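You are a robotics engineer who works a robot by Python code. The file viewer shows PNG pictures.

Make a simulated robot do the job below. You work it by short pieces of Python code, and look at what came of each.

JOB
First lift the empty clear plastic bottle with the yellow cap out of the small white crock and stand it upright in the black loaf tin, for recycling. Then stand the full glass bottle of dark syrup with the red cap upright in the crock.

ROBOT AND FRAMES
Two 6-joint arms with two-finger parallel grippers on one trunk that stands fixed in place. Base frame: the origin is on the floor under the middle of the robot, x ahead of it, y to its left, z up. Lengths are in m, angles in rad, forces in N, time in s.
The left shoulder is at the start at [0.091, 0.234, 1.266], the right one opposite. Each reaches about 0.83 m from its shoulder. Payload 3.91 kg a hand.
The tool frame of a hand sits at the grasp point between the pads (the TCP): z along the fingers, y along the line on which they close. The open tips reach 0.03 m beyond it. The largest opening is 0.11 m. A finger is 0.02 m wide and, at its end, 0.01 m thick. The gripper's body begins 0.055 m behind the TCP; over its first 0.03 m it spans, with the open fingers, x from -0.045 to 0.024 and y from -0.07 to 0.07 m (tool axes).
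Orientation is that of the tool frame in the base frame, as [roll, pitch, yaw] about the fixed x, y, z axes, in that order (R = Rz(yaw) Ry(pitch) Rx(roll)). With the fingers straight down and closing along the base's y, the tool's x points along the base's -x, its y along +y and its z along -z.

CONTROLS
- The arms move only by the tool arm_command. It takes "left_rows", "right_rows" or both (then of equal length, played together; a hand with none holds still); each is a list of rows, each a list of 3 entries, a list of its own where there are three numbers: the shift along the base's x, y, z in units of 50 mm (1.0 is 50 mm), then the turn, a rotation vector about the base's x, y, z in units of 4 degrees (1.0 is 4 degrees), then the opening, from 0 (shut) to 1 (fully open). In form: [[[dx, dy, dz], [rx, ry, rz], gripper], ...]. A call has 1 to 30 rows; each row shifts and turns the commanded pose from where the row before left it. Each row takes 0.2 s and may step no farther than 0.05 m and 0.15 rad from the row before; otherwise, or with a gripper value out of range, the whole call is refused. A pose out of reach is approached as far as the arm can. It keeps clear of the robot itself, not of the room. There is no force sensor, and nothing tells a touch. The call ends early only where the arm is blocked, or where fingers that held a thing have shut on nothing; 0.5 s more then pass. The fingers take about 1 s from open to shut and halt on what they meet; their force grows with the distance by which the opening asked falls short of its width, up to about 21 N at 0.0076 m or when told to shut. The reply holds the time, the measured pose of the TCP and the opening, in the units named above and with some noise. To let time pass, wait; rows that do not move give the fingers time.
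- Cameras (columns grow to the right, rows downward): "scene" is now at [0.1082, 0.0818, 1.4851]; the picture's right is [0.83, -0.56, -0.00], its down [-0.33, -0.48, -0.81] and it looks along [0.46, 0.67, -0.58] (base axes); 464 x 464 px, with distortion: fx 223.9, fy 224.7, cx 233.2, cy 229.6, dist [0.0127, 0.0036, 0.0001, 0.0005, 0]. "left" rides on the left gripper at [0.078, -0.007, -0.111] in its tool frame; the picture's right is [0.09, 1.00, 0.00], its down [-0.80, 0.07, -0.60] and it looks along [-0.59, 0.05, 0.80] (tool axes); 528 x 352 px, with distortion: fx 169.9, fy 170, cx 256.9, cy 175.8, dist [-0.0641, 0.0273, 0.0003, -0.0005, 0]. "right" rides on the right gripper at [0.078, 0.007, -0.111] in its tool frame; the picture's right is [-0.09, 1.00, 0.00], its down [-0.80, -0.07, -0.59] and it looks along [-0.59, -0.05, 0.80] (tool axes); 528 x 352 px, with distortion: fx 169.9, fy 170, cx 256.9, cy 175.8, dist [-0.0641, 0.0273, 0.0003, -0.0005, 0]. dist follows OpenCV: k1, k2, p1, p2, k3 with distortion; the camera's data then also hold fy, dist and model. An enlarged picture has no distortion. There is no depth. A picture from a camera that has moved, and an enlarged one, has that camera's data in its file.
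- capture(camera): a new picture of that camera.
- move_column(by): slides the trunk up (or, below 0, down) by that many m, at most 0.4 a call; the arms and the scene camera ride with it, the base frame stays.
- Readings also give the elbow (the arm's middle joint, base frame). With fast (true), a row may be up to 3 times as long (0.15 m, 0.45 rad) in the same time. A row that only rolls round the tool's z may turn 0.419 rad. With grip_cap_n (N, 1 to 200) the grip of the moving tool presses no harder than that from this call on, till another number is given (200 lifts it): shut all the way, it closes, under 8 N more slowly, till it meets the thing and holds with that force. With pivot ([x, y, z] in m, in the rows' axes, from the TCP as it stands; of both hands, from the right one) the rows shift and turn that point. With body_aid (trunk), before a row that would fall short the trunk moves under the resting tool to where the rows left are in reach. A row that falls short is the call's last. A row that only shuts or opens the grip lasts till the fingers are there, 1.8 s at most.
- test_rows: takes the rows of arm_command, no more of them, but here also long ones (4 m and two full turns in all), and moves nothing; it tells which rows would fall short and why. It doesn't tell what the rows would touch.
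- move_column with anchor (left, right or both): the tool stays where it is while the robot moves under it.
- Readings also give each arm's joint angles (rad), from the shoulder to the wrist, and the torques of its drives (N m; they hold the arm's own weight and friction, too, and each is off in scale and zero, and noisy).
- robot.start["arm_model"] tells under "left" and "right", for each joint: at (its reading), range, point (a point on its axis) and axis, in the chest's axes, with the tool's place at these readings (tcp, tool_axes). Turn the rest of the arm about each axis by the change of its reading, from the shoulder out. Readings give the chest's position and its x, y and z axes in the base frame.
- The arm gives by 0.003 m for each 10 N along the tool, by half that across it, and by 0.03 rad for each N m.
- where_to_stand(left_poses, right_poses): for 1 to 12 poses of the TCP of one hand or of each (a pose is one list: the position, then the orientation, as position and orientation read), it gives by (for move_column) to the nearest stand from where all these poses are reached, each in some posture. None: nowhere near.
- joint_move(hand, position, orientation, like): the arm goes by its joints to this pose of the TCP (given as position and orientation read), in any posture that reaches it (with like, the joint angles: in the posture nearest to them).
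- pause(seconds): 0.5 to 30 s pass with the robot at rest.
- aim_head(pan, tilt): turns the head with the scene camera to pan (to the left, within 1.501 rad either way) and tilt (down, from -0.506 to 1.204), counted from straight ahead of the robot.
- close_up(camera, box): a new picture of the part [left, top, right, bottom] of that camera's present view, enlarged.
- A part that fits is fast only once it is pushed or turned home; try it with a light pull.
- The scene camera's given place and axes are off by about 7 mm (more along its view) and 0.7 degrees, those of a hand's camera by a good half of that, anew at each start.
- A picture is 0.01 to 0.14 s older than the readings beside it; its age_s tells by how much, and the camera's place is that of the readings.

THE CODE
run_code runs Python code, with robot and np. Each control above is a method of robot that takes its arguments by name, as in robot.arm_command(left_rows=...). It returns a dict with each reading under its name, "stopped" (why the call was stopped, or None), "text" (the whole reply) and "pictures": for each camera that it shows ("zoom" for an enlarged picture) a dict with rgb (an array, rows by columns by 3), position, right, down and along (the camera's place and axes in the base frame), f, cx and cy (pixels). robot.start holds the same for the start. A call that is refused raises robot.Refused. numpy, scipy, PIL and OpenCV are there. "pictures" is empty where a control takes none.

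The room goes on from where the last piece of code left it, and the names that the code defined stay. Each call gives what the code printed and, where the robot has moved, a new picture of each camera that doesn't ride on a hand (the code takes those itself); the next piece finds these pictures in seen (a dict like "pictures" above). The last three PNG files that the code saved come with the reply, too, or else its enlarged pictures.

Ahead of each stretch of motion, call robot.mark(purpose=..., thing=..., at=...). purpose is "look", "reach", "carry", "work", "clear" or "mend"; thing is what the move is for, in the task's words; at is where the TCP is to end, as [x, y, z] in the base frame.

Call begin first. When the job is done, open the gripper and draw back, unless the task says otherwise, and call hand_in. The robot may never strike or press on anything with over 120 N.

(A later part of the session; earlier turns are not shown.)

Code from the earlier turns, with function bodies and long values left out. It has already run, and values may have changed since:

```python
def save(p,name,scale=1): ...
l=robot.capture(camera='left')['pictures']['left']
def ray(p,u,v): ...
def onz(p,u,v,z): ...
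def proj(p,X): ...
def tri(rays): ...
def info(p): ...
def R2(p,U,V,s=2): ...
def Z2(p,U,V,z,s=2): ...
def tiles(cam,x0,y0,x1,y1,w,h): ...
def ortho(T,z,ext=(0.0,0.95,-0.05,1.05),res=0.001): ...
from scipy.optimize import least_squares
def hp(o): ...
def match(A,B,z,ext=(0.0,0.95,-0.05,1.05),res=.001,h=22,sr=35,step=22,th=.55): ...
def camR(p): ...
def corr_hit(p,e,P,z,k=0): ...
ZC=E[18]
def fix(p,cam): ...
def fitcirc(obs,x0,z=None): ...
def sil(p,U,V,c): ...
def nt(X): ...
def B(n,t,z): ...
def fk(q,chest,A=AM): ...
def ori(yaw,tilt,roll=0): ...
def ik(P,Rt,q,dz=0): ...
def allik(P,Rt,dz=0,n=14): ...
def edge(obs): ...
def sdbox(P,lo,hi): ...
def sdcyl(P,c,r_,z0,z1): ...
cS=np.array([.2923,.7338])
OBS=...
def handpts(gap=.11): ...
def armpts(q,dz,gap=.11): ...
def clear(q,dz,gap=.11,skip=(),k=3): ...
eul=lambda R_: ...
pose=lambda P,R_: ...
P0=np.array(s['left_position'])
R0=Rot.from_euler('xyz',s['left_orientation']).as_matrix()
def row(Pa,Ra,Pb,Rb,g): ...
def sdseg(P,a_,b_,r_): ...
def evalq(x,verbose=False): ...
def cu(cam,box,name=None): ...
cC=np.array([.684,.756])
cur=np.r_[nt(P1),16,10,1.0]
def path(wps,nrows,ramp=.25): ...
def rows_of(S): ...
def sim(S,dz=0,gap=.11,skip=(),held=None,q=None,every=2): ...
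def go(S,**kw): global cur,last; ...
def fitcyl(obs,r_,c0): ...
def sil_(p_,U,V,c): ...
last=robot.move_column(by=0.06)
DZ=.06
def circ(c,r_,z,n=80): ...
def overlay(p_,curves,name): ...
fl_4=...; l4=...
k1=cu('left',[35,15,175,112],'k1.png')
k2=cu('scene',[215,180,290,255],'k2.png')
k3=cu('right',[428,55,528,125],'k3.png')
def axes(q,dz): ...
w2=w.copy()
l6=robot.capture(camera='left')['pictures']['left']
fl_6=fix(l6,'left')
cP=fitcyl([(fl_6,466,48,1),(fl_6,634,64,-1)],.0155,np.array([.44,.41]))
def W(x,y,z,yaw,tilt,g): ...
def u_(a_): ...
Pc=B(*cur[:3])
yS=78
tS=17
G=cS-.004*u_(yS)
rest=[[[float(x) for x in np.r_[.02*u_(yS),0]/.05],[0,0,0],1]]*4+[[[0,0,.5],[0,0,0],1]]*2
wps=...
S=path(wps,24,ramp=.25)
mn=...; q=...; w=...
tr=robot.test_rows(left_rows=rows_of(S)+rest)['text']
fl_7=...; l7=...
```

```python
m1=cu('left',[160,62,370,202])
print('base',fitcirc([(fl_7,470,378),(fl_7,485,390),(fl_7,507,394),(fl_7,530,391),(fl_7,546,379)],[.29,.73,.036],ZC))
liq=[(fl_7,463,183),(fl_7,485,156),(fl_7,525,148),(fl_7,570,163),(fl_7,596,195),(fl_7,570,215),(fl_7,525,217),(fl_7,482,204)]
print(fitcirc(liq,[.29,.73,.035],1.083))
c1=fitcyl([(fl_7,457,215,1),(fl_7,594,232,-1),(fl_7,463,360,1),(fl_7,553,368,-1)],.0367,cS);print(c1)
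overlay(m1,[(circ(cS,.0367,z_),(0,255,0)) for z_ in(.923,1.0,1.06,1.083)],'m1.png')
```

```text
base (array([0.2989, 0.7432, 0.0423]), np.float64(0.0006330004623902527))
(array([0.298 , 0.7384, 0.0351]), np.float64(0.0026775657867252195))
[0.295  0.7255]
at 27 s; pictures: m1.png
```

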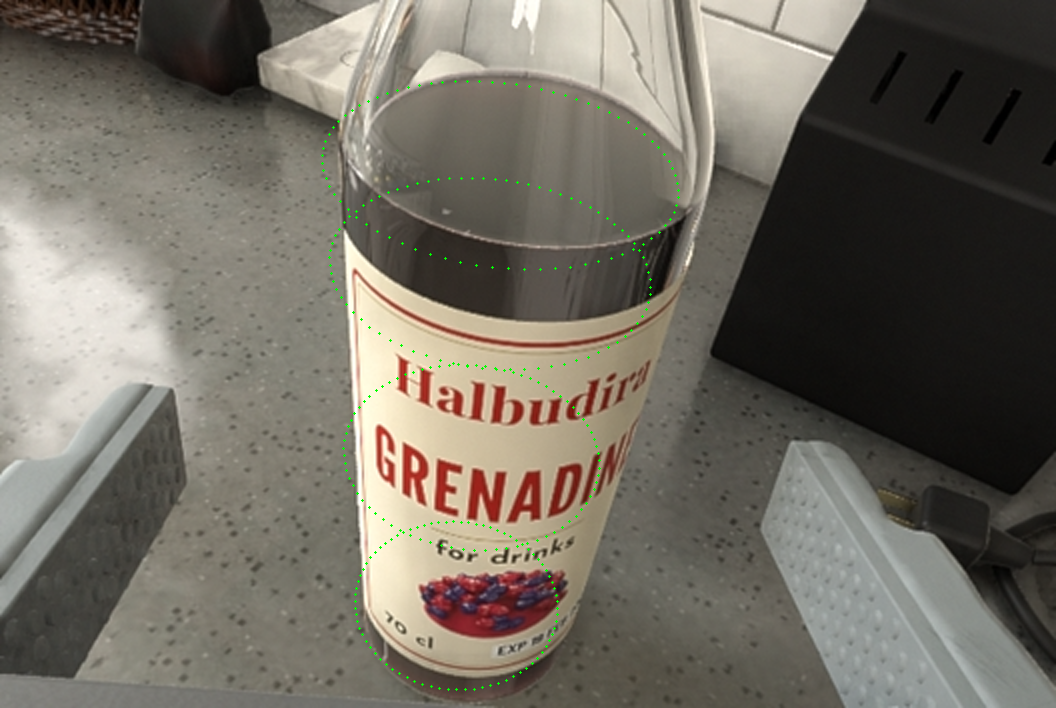

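```python
def tool_of(p_raw):
    # tool pose from the nominal left camera pose
    Rc=np.array([[0.09,1.0,0.0],[-0.80,0.07,-0.60],[-0.59,0.05,0.80]]).T
    Rct=R0.T@camR(l);tc=R0.T@(l['position']-P0)
    Rt=camR(p_raw)@Rct.T;return p_raw['position']-Rt@tc,Rt
Pt4,Rt4=tool_of(l4)
c4=fitcyl([(fl_4,466,48,1),(fl_4,632,62,-1)],.0155,cP);print('held cap in tool',Rt4.T@(np.r_[c4,Pt4[2]]-Pt4))
c4=fitcyl([(fl_4,433,340,1),(fl_4,590,355,-1)],.032,cP);print('held body in tool',Rt4.T@(np.r_[c4,Pt4[2]]-Pt4))
Pt7,Rt7=tool_of(l7)
for U,V in[(174,389),(186,482),(791,444),(761,527)]:
    o,d=R2(m1,U,V);o=Rt7.T@(o-Pt7);d=Rt7.T@d;print('finger',o+d*(.03-o[2])/d[2])
ob=[(m1,344,235,1),(m1,355,450,1),(m1,363,600,1),(m1,690,275,-1),(m1,630,450,-1),(m1,577,615,-1)]
bs=[(m1,400,676),(m1,440,697),(m1,470,700),(m1,510,692),(m1,545,669)]
so=least_squares(lambda x:[sil_(p_,U,V,x[:2])-sg*x[2] for p_,U,V,sg in ob]+[np.linalg.norm(Z2(p_,U,V,.924)[:2]-x[:2])-x[2] for p_,U,V in bs],np.r_[cS,.0367]);print(so.x,so.fun)
```

```text
held cap in tool [ 0.0006 -0.0024  0.0017]
held body in tool [ 0.0014 -0.0015  0.0037]
finger [ 0.0113 -0.0599  0.03  ]
finger [-0.0088 -0.0602  0.03  ]
finger [0.0107 0.058  0.03  ]
finger [-0.0087  0.0578  0.03  ]
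[0.2961 0.7298 0.0376] [-0.0004 -0.0001  0.0001 -0.0008 -0.0001 -0.0002  0.0002  0.0007  0.0003
 -0.0005 -0.0013]
at 27 s; pictures: none, as the robot has not moved
```

```python
cS=np.array([.2972,.731]);G=cS-.003*u_(yS)
S=path([W(*(G-.04*u_(yS)),1.058,yS,tS,1),W(*G,1.058,yS,tS,.92)],8,ramp=.45)
robot.mark(purpose='reach',thing='full glass bottle of dark syrup with the red cap',at=[float(G[0]),float(G[1]),1.058])
go(S)
l8=robot.capture(camera='left')['pictures']['left'];save(l8,'l8.png',2);fl_8=fix(l8,'left');tau_free=np.array(last['left_joint torques'])
w=cur.copy();w[5]=0
go(np.array([cur,w]),grip_cap_n=200)
l9=robot.capture(camera='left')['pictures']['left'];save(l9,'l9.png',2);fl_9=fix(l9,'left');grasp=dict(last)
g1=cu('scene',[120,180,230,290],'g1.png')
```

```text
stopped None nt [0.7225 0.3084 1.0577] cmd [ 0.7228  0.3092  1.058  78.     17.      0.92  ] rot err deg [-0.09 -0.11 -0.09] gap 0.1029 q [-0.555, 1.307, 0.0, 1.854, -0.127, -1.396, -1.143] tau [1.17, 17.42, -0.06, 1.92, -0.77, -0.52, 0.0] chest [0.0039, 0.0041, 1.3225]
stopped None nt [0.7238 0.3089 1.0576] cmd [ 0.7228  0.3092  1.058  78.     17.      0.    ] rot err deg [-0.06  0.   -0.05] gap 0.0705 q [-0.553, 1.309, 0.0, 1.854, -0.122, -1.396, -1.147] tau [3.27, 16.59, -0.19, 2.27, -0.69, 0.11, -0.03] chest [0.0035, 0.0033, 1.3225]
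at 31 s; pictures: scene, l8.png, l9.png, g1.png
```

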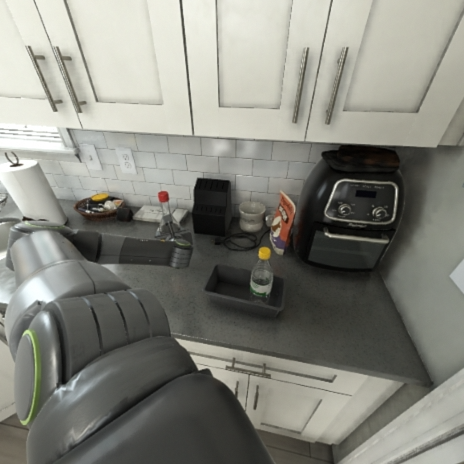

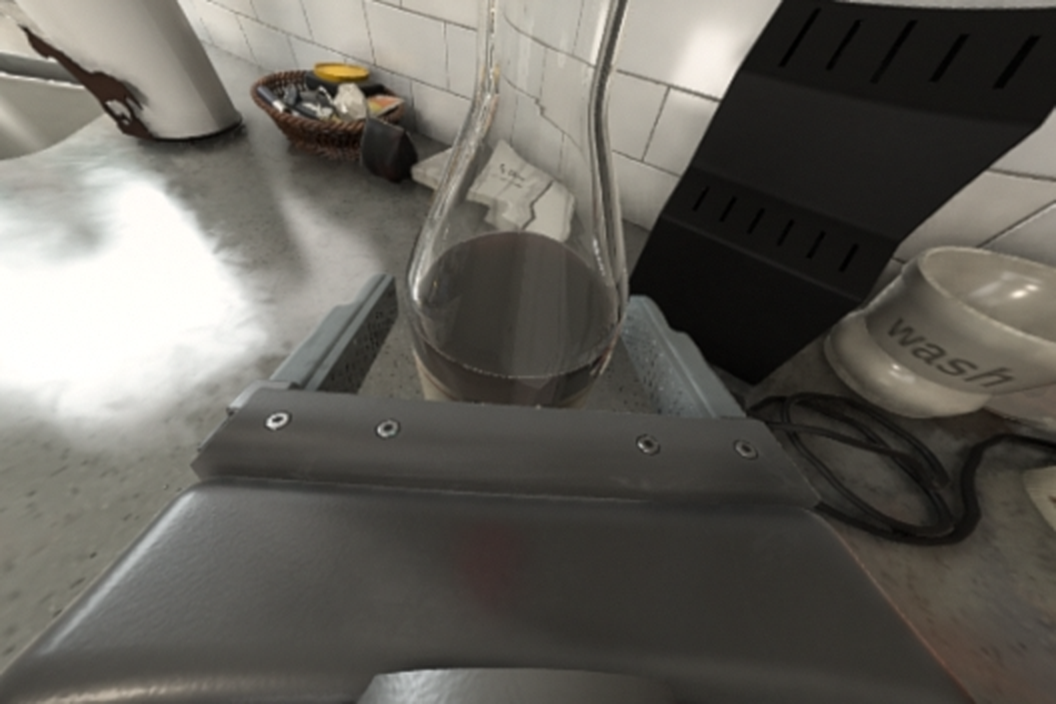

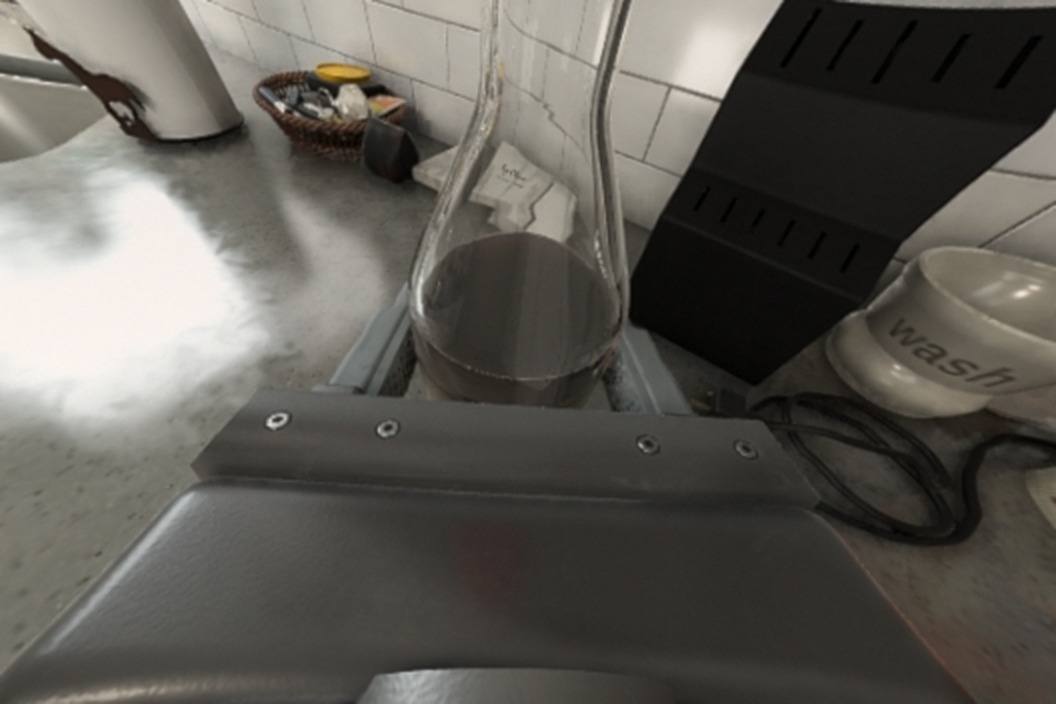

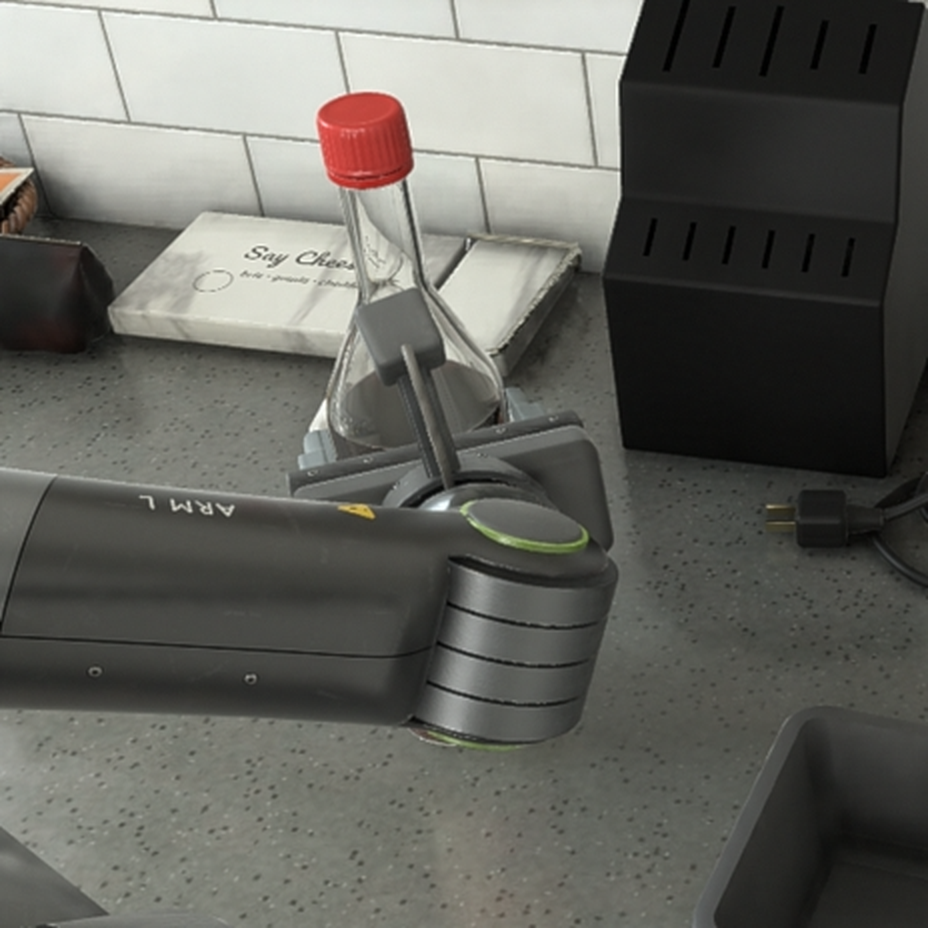

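```python
n0,t0=cur[:2]
carry=[[.745,.275,1.115,75,tS,0],[.80,.185,1.155,62,tS,0],[.855,.10,1.175,50,tS,0],[.90,.065,1.178,45,tS,0]]
S=path([[n0,t0,1.088,yS,tS,0]]+carry+[[1.014,.056,1.18,44,tS,0],[1.014,.056,1.105,44,tS,0]],30,ramp=.05)
sim(S,DZ,gap=.072,held=(.037,-.137,.163),skip=('syrup',),every=1);tr=robot.test_rows(left_rows=rows_of(S))['text'];print(tr)
if 'every row' in tr:
    robot.mark(purpose='carry',thing='full glass bottle of dark syrup with the red cap',at=[.682,.753,1.11])
    go(path([[n0+.002,t0-.003,1.088,yS,tS,0]],5,ramp=.5))
    l10=robot.capture(camera='left')['pictures']['left'];save(l10,'l10.png',2)
    g1=cu('scene',[120,180,230,290],'g1.png')
```

```text
0 [ 0.723  0.309  1.058 78.    17.   ] [-0.54  1.3   1.84 -0.13 -1.39 -1.17] 0.0 [('tin', 0.061), ('counter', 0.11)] [('counter', 0.0), ('tin', 0.119)]
1 [ 0.723  0.309  1.069 78.    17.   ] [-0.56  1.35  1.86 -0.08 -1.4  -1.13] 0.0 [('tin', 0.07), ('counter', 0.121)] [('counter', 0.011), ('tin', 0.119)]
2 [ 0.723  0.309  1.087 78.    17.   ] [-0.62  1.47  1.89 -0.01 -1.41 -1.04] 0.0 [('tin', 0.086), ('block', 0.133)] [('counter', 0.029), ('tin', 0.119)]
3 [ 0.728  0.302  1.1   77.394 17.   ] [-0.63  1.53  1.9   0.04 -1.41 -1.02] 0.0 [('tin', 0.095), ('block', 0.131)] [('counter', 0.042), ('tin', 0.113)]
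4 [ 0.739  0.285  1.11  75.962 17.   ] [-0.57  1.51  1.9   0.05 -1.41 -1.08] 0.0 [('tin', 0.101), ('block', 0.123)] [('counter', 0.052), ('tin', 0.101)]
5 [ 0.748  0.27   1.118 74.44  17.   ] [-0.5   1.5   1.9   0.05 -1.41 -1.15] 0.0 [('tin', 0.109), ('block', 0.117)] [('counter', 0.06), ('tin', 0.093)]
6 [ 0.757  0.256  1.126 72.694 17.   ] [-0.45  1.49  1.9   0.05 -1.4  -1.21] 0.0 [('block', 0.112), ('tin', 0.116)] [('counter', 0.068), ('tin', 0.087)]
7 [ 0.765  0.242  1.133 70.675 17.   ] [-0.4   1.47  1.89  0.05 -1.38 -1.27] 0.0 [('block', 0.108), ('plastic', 0.111)] [('counter', 0.075), ('tin', 0.081)]
8 [ 0.774  0.227  1.139 68.48  17.   ] [-0.35  1.45  1.88  0.04 -1.36 -1.33] 0.0 [('cab', 0.105), ('block', 0.105)] [('tin', 0.08), ('counter', 0.081)]
9 [ 0.783  0.213  1.145 66.204 17.   ] [-0.29  1.42  1.87  0.04 -1.33 -1.4 ] 0.0 [('cab', 0.096), ('plastic', 0.1)] [('cab', 0.075), ('tin', 0.081)]
10 [ 0.792  0.198  1.151 63.944 17.   ] [-0.24  1.4   1.86  0.04 -1.31 -1.47] 0.0 [('cab', 0.088), ('plastic', 0.095)] [('cab', 0.069), ('block', 0.076)]
11 [ 0.801  0.184  1.155 61.794 17.   ] [-0.18  1.36  1.84  0.03 -1.28 -1.54] 0.0 [('cab', 0.081), ('plastic', 0.091)] [('cab', 0.065), ('block', 0.067)]
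12 [ 0.81   0.169  1.16  59.663 17.   ] [-0.12  1.32  1.82  0.03 -1.25 -1.62] 0.0 [('cab', 0.074), ('plastic', 0.087)] [('block', 0.058), ('cab', 0.06)]
13 [ 0.819  0.153  1.164 57.485 17.   ] [-0.06  1.29  1.8   0.03 -1.23 -1.69] 0.0 [('cab', 0.068), ('plastic', 0.083)] [('block', 0.05), ('cab', 0.056)]
14 [ 0.828  0.138  1.168 55.315 17.   ] [-0.    1.25  1.77  0.03 -1.2  -1.76] 0.0 [('cab', 0.063), ('plastic', 0.08)] [('block', 0.045), ('cab', 0.052)]
15 [ 0.837  0.123  1.171 53.205 17.   ] [ 0.06  1.21  1.74  0.03 -1.17 -1.83] 0.0 [('cab', 0.059), ('plastic', 0.079)] [('block', 0.04), ('cab', 0.049)]
16 [ 0.848  0.109  1.174 51.208 17.   ] [ 0.11  1.18  1.71  0.04 -1.13 -1.9 ] 0.0 [('cab', 0.056), ('block', 0.075)] [('block', 0.041), ('cab', 0.046)]
17 [ 0.859  0.095  1.175 49.332 17.   ] [ 0.17  1.14  1.66  0.04 -1.09 -1.97] 0.0 [('cab', 0.055), ('block', 0.066)] [('block', 0.042), ('cab', 0.045)]
18 [ 0.873  0.081  1.177 47.298 17.   ] [ 0.23  1.1   1.6   0.05 -1.05 -2.05] 0.0 [('cab', 0.054), ('block', 0.058)] [('cab', 0.043), ('block', 0.049)]
19 [ 0.888  0.07   1.178 45.61  17.   ] [ 0.29  1.07  1.53  0.06 -0.99 -2.12] 0.0 [('cab', 0.053), ('bag', 0.054)] [('crock', 0.034), ('cab', 0.042)]
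20 [ 0.905  0.064  1.178 44.911 17.   ] [ 0.34  1.04  1.45  0.07 -0.95 -2.17] 0.0 [('bag', 0.048), ('cab', 0.052)] [('crock', 0.02), ('cab', 0.042)]
21 [ 0.926  0.062  1.179 44.618 17.   ] [ 0.41  1.01  1.35  0.07 -0.89 -2.24] 0.0 [('bag', 0.046), ('cab', 0.052)] [('crock', 0.015), ('cab', 0.041)]
22 [ 0.952  0.06   1.179 44.381 17.   ] [ 0.5   0.99  1.21  0.08 -0.81 -2.31] 0.0 [('bag', 0.044), ('cab', 0.051)] [('crock', 0.015), ('cab', 0.041)]
23 [ 0.977  0.058  1.18  44.201 17.   ] [ 0.59  0.96  1.05  0.08 -0.72 -2.39] 0.0 [('bag', 0.043), ('block', 0.045)] [('crock', 0.016), ('cab', 0.04)]
24 [ 0.998  0.057  1.18  44.077 17.   ] [ 0.68  0.94  0.89  0.09 -0.64 -2.46] 0.0 [('block', 0.033), ('bag', 0.042)] [('crock', 0.016), ('cab', 0.04)]
25 [ 1.011  0.056  1.18  44.012 17.   ] [ 0.75  0.92  0.78  0.09 -0.58 -2.51] 0.0 [('block', 0.031), ('wall', 0.04)] [('crock', 0.016), ('wall', 0.036)]
26 [ 1.014  0.056  1.179 44.    17.   ] [ 0.76  0.92  0.75  0.09 -0.56 -2.52] 0.0 [('block', 0.031), ('wall', 0.038)] [('crock', 0.015), ('wall', 0.033)]
27 [ 1.014  0.056  1.167 44.    17.   ] [ 0.76  0.91  0.73  0.07 -0.54 -2.5 ] 0.0 [('block', 0.031), ('wall', 0.038)] [('crock', 0.003), ('wall', 0.033)]
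28 [ 1.014  0.056  1.145 44.    17.   ] [ 0.75  0.89  0.69  0.03 -0.48 -2.47] 0.0 [('block', 0.031), ('wall', 0.038)] [('crock', -0.019), ('wall', 0.033)]
29 [ 1.014  0.056  1.119 44.    17.   ] [ 0.75  0.86  0.61 -0.03 -0.41 -2.42] 0.0 [('block', 0.031), ('wall', 0.038)] [('crock', -0.03), ('wall', 0.033)]
30 [ 1.014  0.056  1.105 44.    17.   ] [ 0.75  0.84  0.57 -0.07 -0.37 -2.38] 0.0 [('block', 0.031), ('wall', 0.038)] [('crock', -0.03), ('wall', 0.033)]
every row is in reach
stopped None nt [0.7245 0.3055 1.0878] cmd [ 0.7248  0.3062  1.088  78.     17.      0.    ] rot err deg [-0.11  0.05  0.12] gap 0.0705 q [-0.644, 1.497, 0.0, 1.916, 0.01, -1.429, -1.009] tau [6.37, 22.48, 0.11, 0.03, -2.53, -2.52, -0.06] chest [0.0054, 0.0073, 1.3221]
at 33 s; pictures: scene, l10.png, g1.png
```

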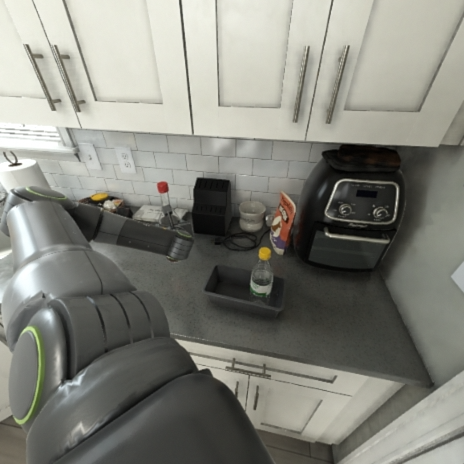

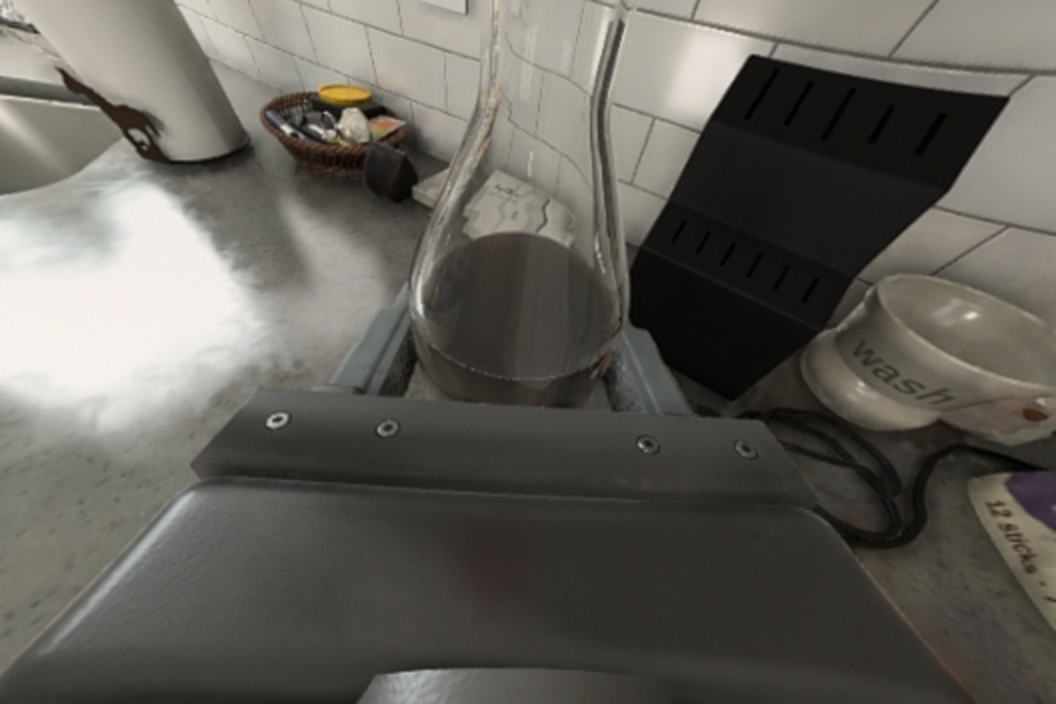

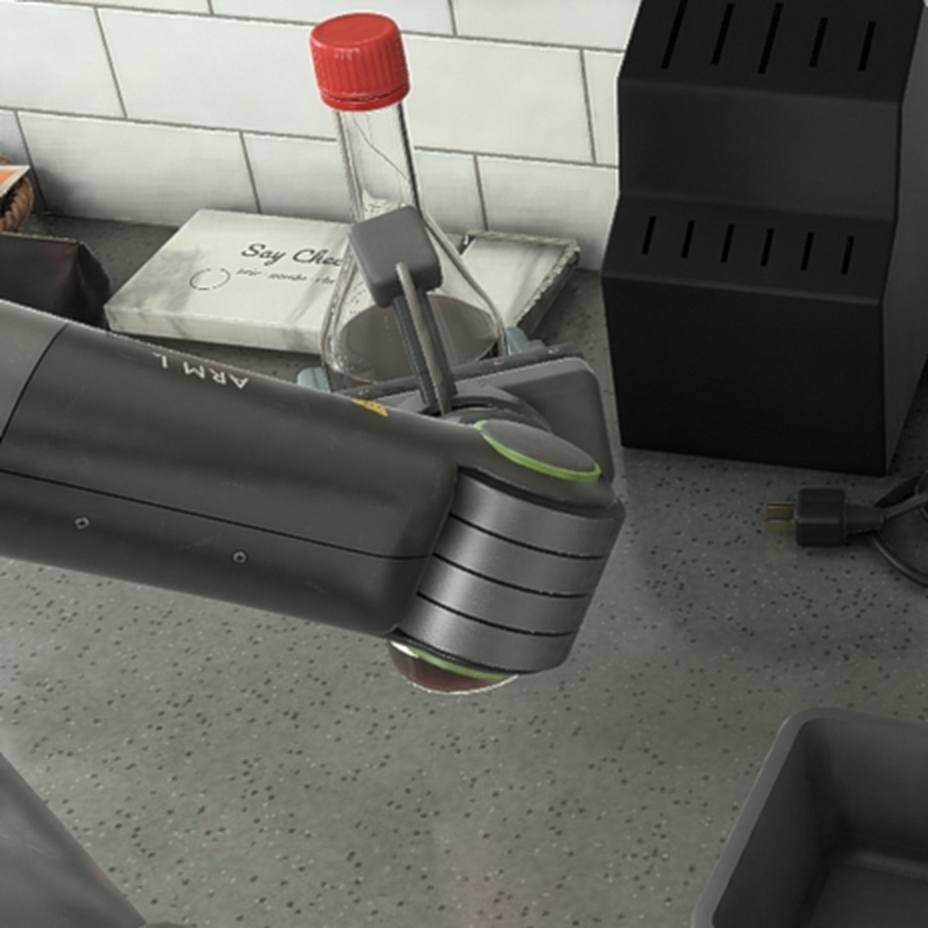

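```python
S=path(carry,22,ramp=.35)
robot.mark(purpose='carry',thing='full glass bottle of dark syrup with the red cap',at=[.682,.753,1.11])
go(S)
l11=robot.capture(camera='left')['pictures']['left'];save(l11,'l11.png',2);fl_11=fix(l11,'left')
g1=cu('scene',[180,125,310,255],'g1.png');g2=cu('right',[378,20,528,120],'g2.png')
```

```text
stopped None nt [0.9006 0.0644 1.1778] cmd [ 0.9    0.065  1.178 45.    17.     0.   ] rot err deg [0.04 0.29 0.55] gap 0.0705 q [0.309, 1.063, 0.0, 1.522, 0.063, -0.993, -2.138] tau [23.61, 27.07, -0.13, 7.97, -2.26, 2.34, -0.01] chest [0.0088, 0.0065, 1.321]
at 38 s; pictures: scene, l11.png, g1.png, g2.png
```

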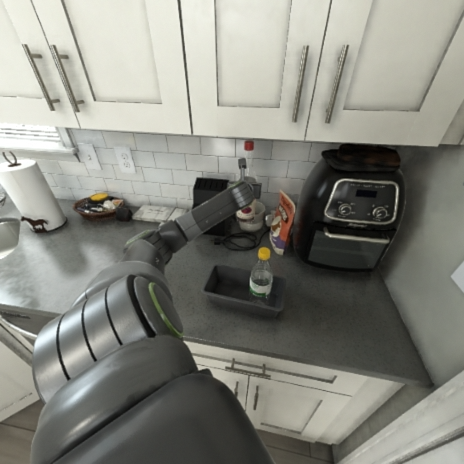

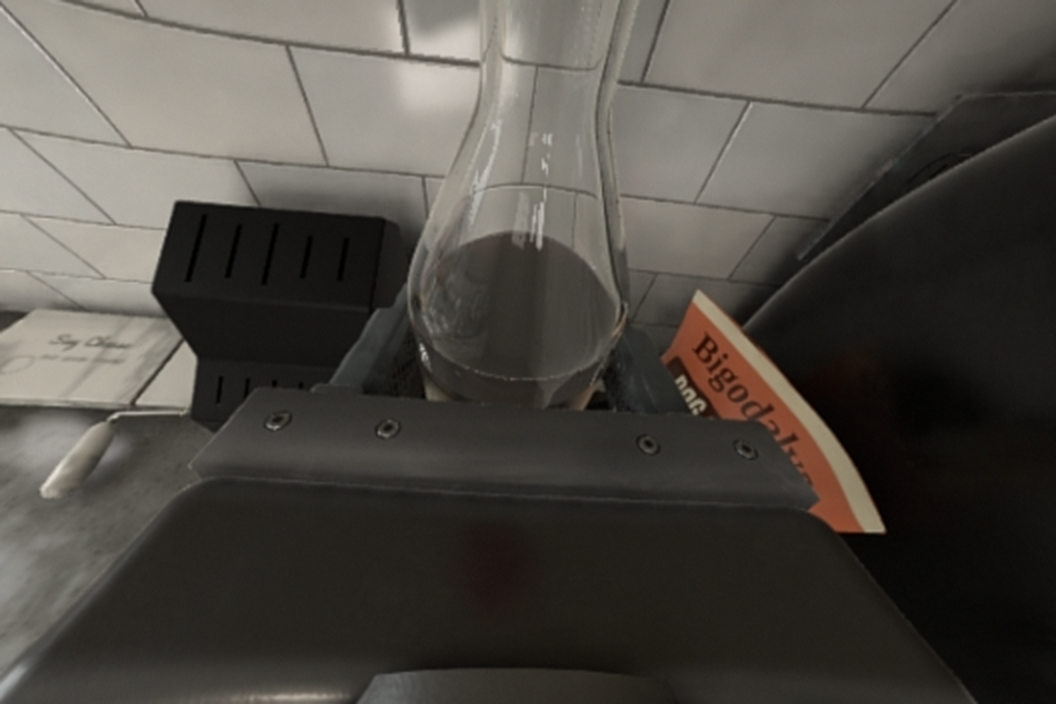

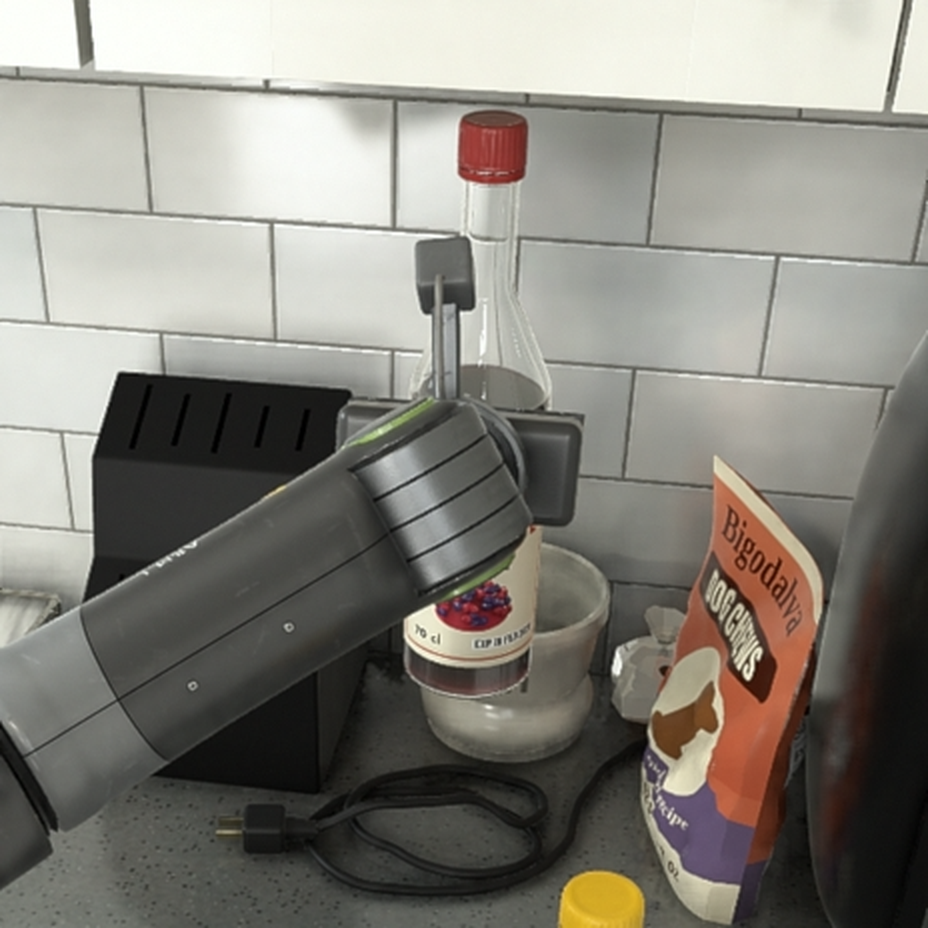

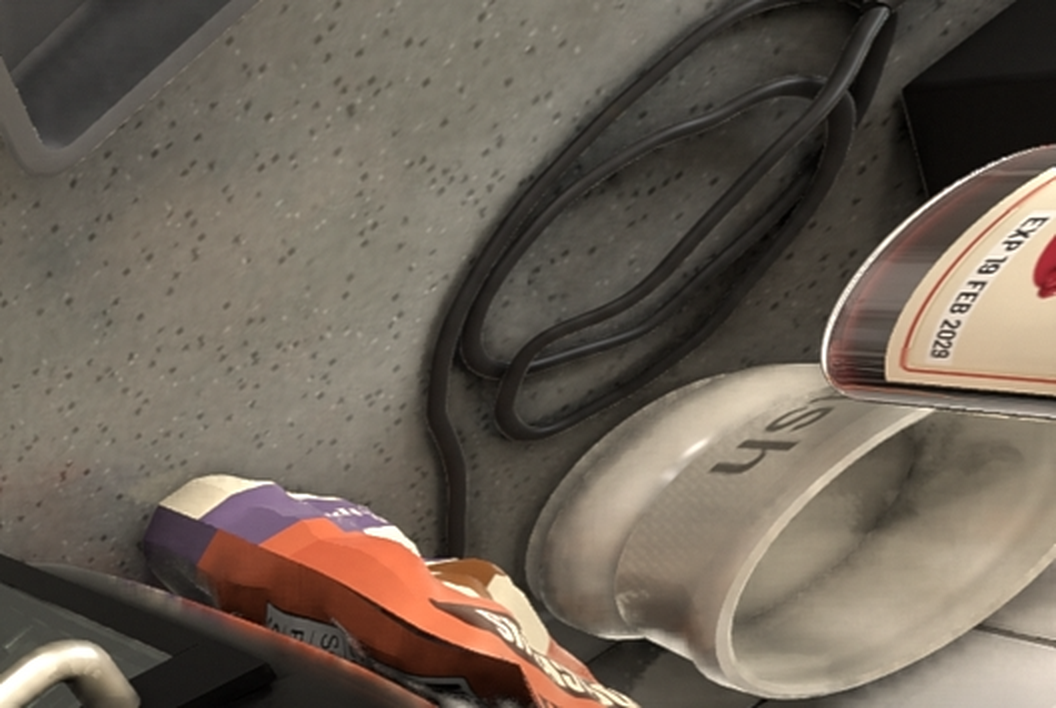

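```python
def fit3(obs,r_,x0):
    so=least_squares(lambda x:[np.linalg.norm(Z2(p_,U,V,x[2])[:2]-x[:2])-r_ for p_,U,V in obs],x0);return so.x,round(float(np.abs(so.fun).max()),4)
bs=[(g2,821,355),(g2,835,305),(g2,880,245),(g2,950,187),(g2,1020,151),(g1,407,672),(g1,430,692),(g1,465,698),(g1,500,694),(g1,524,680)]
xb,e=fit3(bs,.0367,[.6,.68,1.04]);print('base',nt(xb),e)
rk=[(k2,289,347),(k2,320,291),(k2,380,267),(k2,455,260),(k2,540,275),(k2,600,310),(k2,624,360),(k2,590,407),(k2,520,430),(k2,450,433),(k2,370,418),(k2,315,388)]
rr_=[(k3,546,570),(k3,580,470),(k3,660,370),(k3,780,272),(k3,900,207),(k3,640,659),(k3,780,624),(k3,920,550),(k3,570,637)]
xr,e=fit3(rk+rr_,.0617,[.68,.75,1.03]);print('rim',nt(xr),e,fitcirc(rk+rr_,[.68,.75,.06,1.03]))
rl=[(k1,154,237),(k1,220,166),(k1,340,127),(k1,480,116),(k1,620,131),(k1,700,172),(k1,712,205),(k1,650,261),(k1,520,298),(k1,380,311),(k1,240,298)]
print('rim L',[nt(np.r_[fitcirc(o_,[.68,.75,.06],1.026)[0]]) for o_ in(rl,rk,rr_)])
print('cap',nt(np.r_[fitcyl([(g1,459,150,1),(g1,527,150,-1)],.016,xb[:2]),0]),sil(g1,493,119,xb[:2]))
Pt9,Rt9=tool_of(l11)
c9=fitcyl([(fl_11,411,300,1),(fl_11,628,315,-1),(fl_11,420,370,1),(fl_11,603,378,-1)],.0367,xb[:2]);print('in hand',nt(np.r_[c9,0]),nt(Pt9))
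cv_=[(circ(xb,.0367,xb[2]),(255,0,0)),(circ(xr,.0617,xr[2]),(0,255,0))]
overlay(g2,cv_,'g4.png');overlay(g1,cv_,'g3.png')
```

```text
base [0.8974 0.0701 1.0459] 0.0019
rim [1.0112 0.0546 1.0292] 0.0015 (array([0.6808, 0.75  , 0.0619, 1.0291]), np.float64(0.0015997597704600769))
rim L [array([1.0241, 0.0552, 0.0627]), array([1.0169, 0.0555, 0.062 ]), array([1.0146, 0.0565, 0.0625])]
cap [0.9118 0.0687 0.    ] (-0.0024, 1.3423)
in hand [0.8991 0.0678 0.    ] [0.8997 0.0666 1.1787]
at 38 s; pictures: g4.png, g3.png
```

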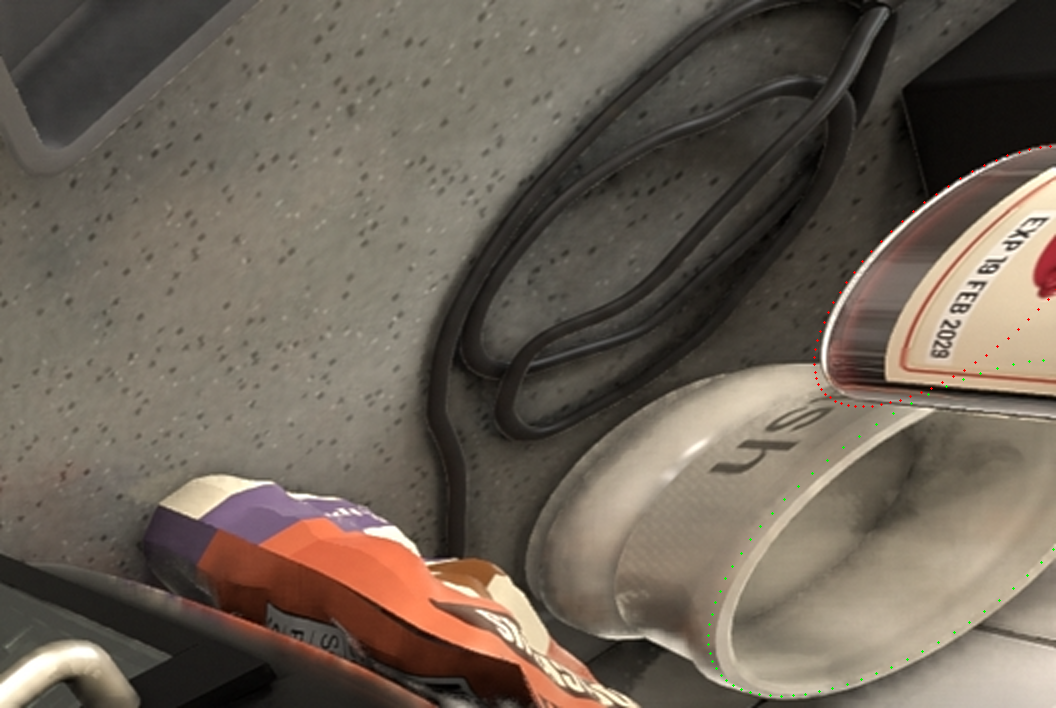

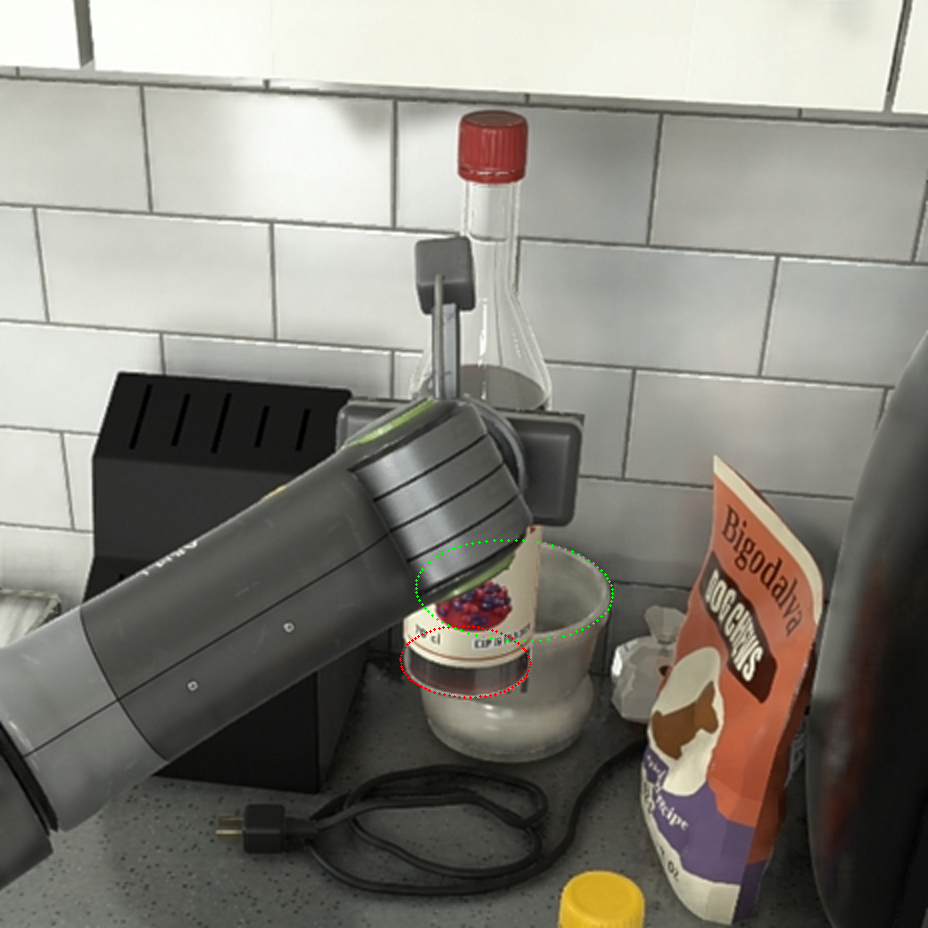

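```python
S=path([[.96,.057,1.178,44.3,tS,0],[1.005,.0535,1.177,44,tS,0],[1.015,.053,1.166,44,tS,0],[1.015,.053,1.15,44,tS,0]],16,ramp=.4)
robot.mark(purpose='carry',thing='full glass bottle of dark syrup with the red cap',at=[float(x) for x in B(1.015,.053,1.11)])
go(S);tau_h=np.array(last['left_joint torques'])
l12=robot.capture(camera='left')['pictures']['left'];save(l12,'l12.png',2);fl_12=fix(l12,'left')
g1=cu('scene',[213,172,291,250],'g1.png');g2=cu('right',[428,55,528,125],'g2.png')
```

```text
stopped None nt [1.0159 0.0525 1.1491] cmd [ 1.015  0.053  1.15  44.    17.     0.   ] rot err deg [-0.16  0.18 -0.08] gap 0.0705 q [0.71, 0.902, 0.0, 0.784, 0.042, -0.546, -2.45] tau [30.6, 25.36, 0.1, 12.87, -0.96, 3.32, 0.04] chest [0.0087, 0.0067, 1.3243]
at 42 s; pictures: scene, l12.png, g1.png, g2.png
```

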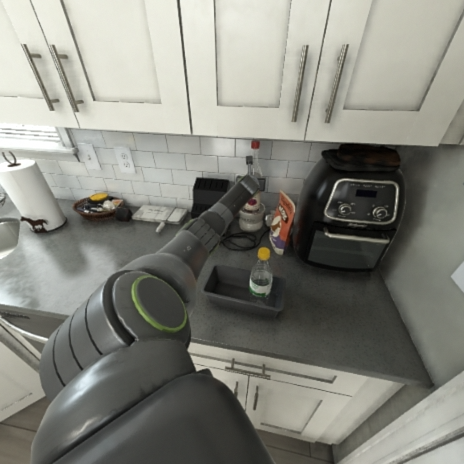

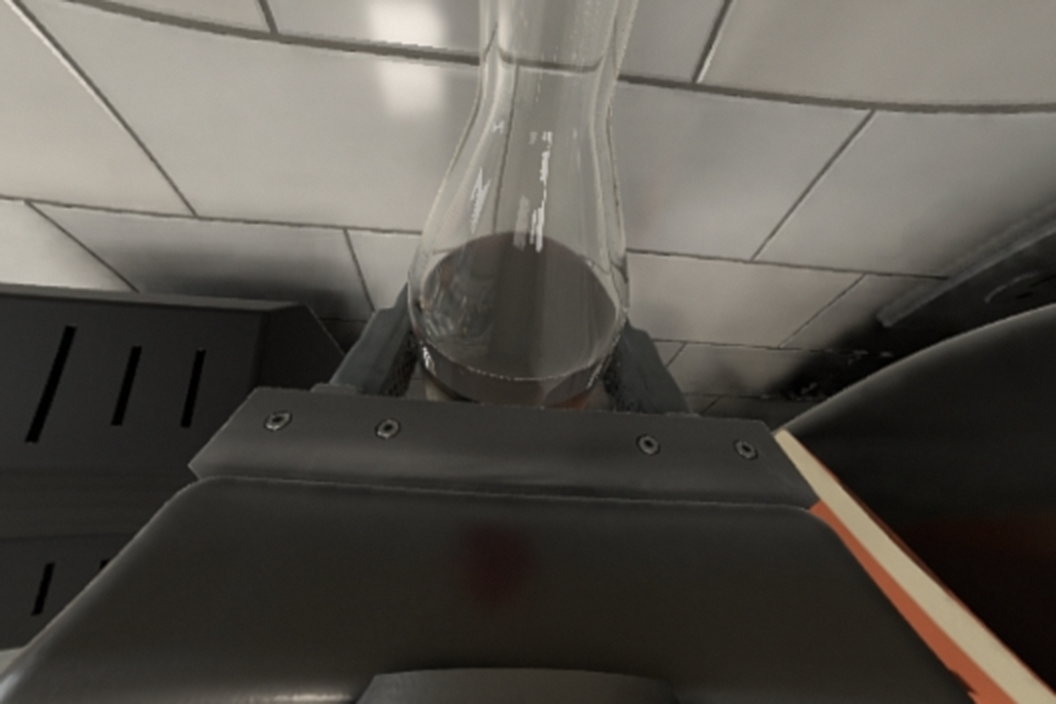

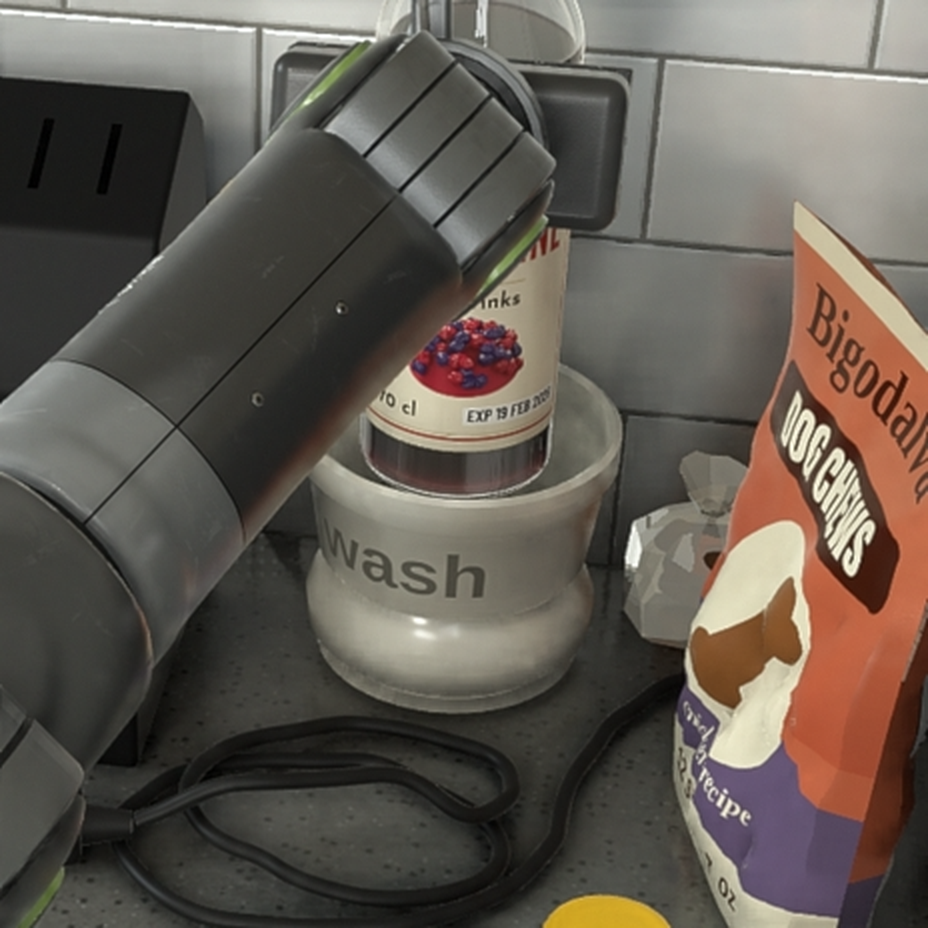

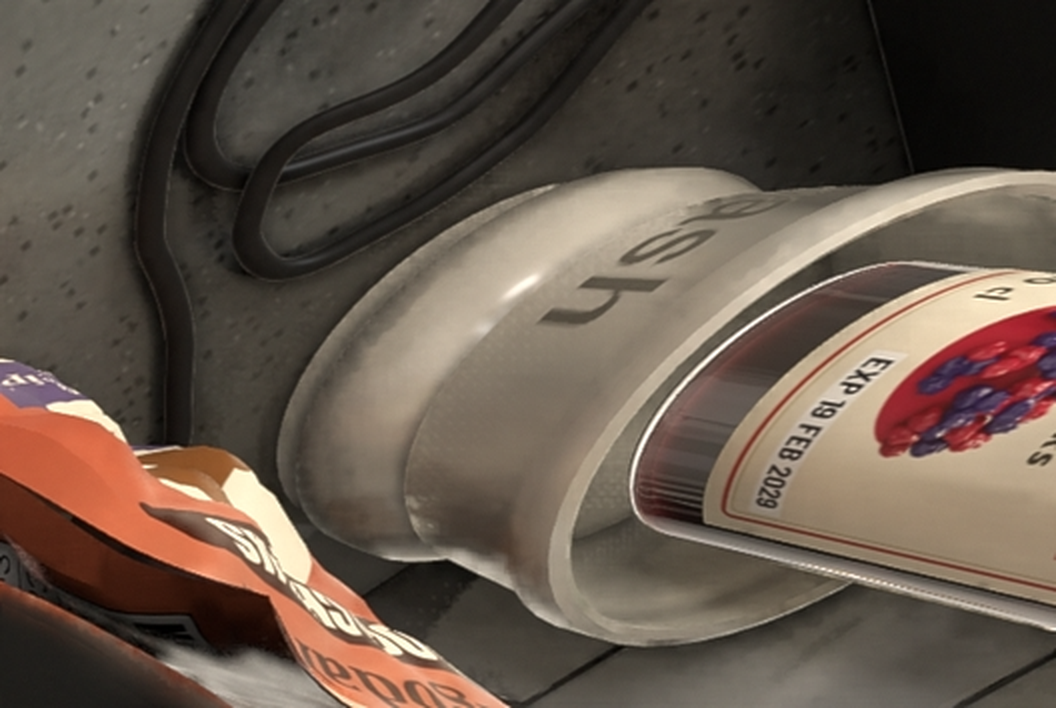

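```python
bsR=[(g2,630,495),(g2,642,440),(g2,690,375),(g2,760,318),(g2,830,278)];bsS=[(g1,365,455),(g1,395,485),(g1,455,499),(g1,510,492),(g1,543,468)]
rR=[(g2,548,560),(g2,582,455),(g2,662,355),(g2,782,257),(g2,900,193),(g2,645,646),(g2,780,611),(g2,572,623)]
rS=[(g1,622,432),(g1,600,387),(g1,565,365),(g1,590,481),(g1,520,505),(g1,450,507),(g1,370,491),(g1,318,462)]
xb,e=fit3(bsR+bsS,.0355,[.68,.75,1.01]);xr,e2=fit3(rR+rS,.0619,[.68,.75,1.03]);print(nt(xb),e,nt(xr),e2,nt(xb-xr))
for b_,r_ in((bsR,rR),(bsS,rS)):
    f1=least_squares(lambda c:[np.linalg.norm(Z2(p_,U,V,1.014)[:2]-c)-.0355 for p_,U,V in b_],cC).x
    f2=least_squares(lambda c:[np.linalg.norm(Z2(p_,U,V,1.026)[:2]-c)-.0619 for p_,U,V in r_],cC).x
    print(nt(np.r_[f1-f2,0]))
```

```text
[1.0138 0.057  1.0158] 0.0013 [1.0153 0.0557 1.0269] 0.0009 [-0.0015  0.0013 -0.0111]
[0.    0.003 0.   ]
[-0.0012  0.0006  0.    ]
at 42 s; pictures: none, as the robot has not moved
```

```python
tgt=np.array([1.016,.052,1.108,44,tS,0])
S=cur+(tgt-cur)*np.array([0,.13,.33,.53,.7,.83,.92,.97,1])[:,None]
robot.mark(purpose='carry',thing='full glass bottle of dark syrup with the red cap',at=[float(x) for x in B(*tgt[:3])])
go(S)
l13=robot.capture(camera='left')['pictures']['left'];save(l13,'l13.png',2)
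g1=cu('scene',[213,172,291,250],'g1.png');g2=cu('right',[428,55,528,125],'g2.png')
```

```text
stopped None nt [1.0165 0.0519 1.1094] cmd [ 1.016  0.052  1.108 44.    17.     0.   ] rot err deg [ 0.16 -0.15 -0.14] gap 0.0705 q [0.714, 0.855, 0.0, 0.668, -0.063, -0.433, -2.37] tau [26.46, 20.78, 0.04, 10.16, -0.65, 2.44, 0.01] chest [0.0086, 0.0061, 1.3234]
at 44 s; pictures: scene, l13.png, g1.png, g2.png
```

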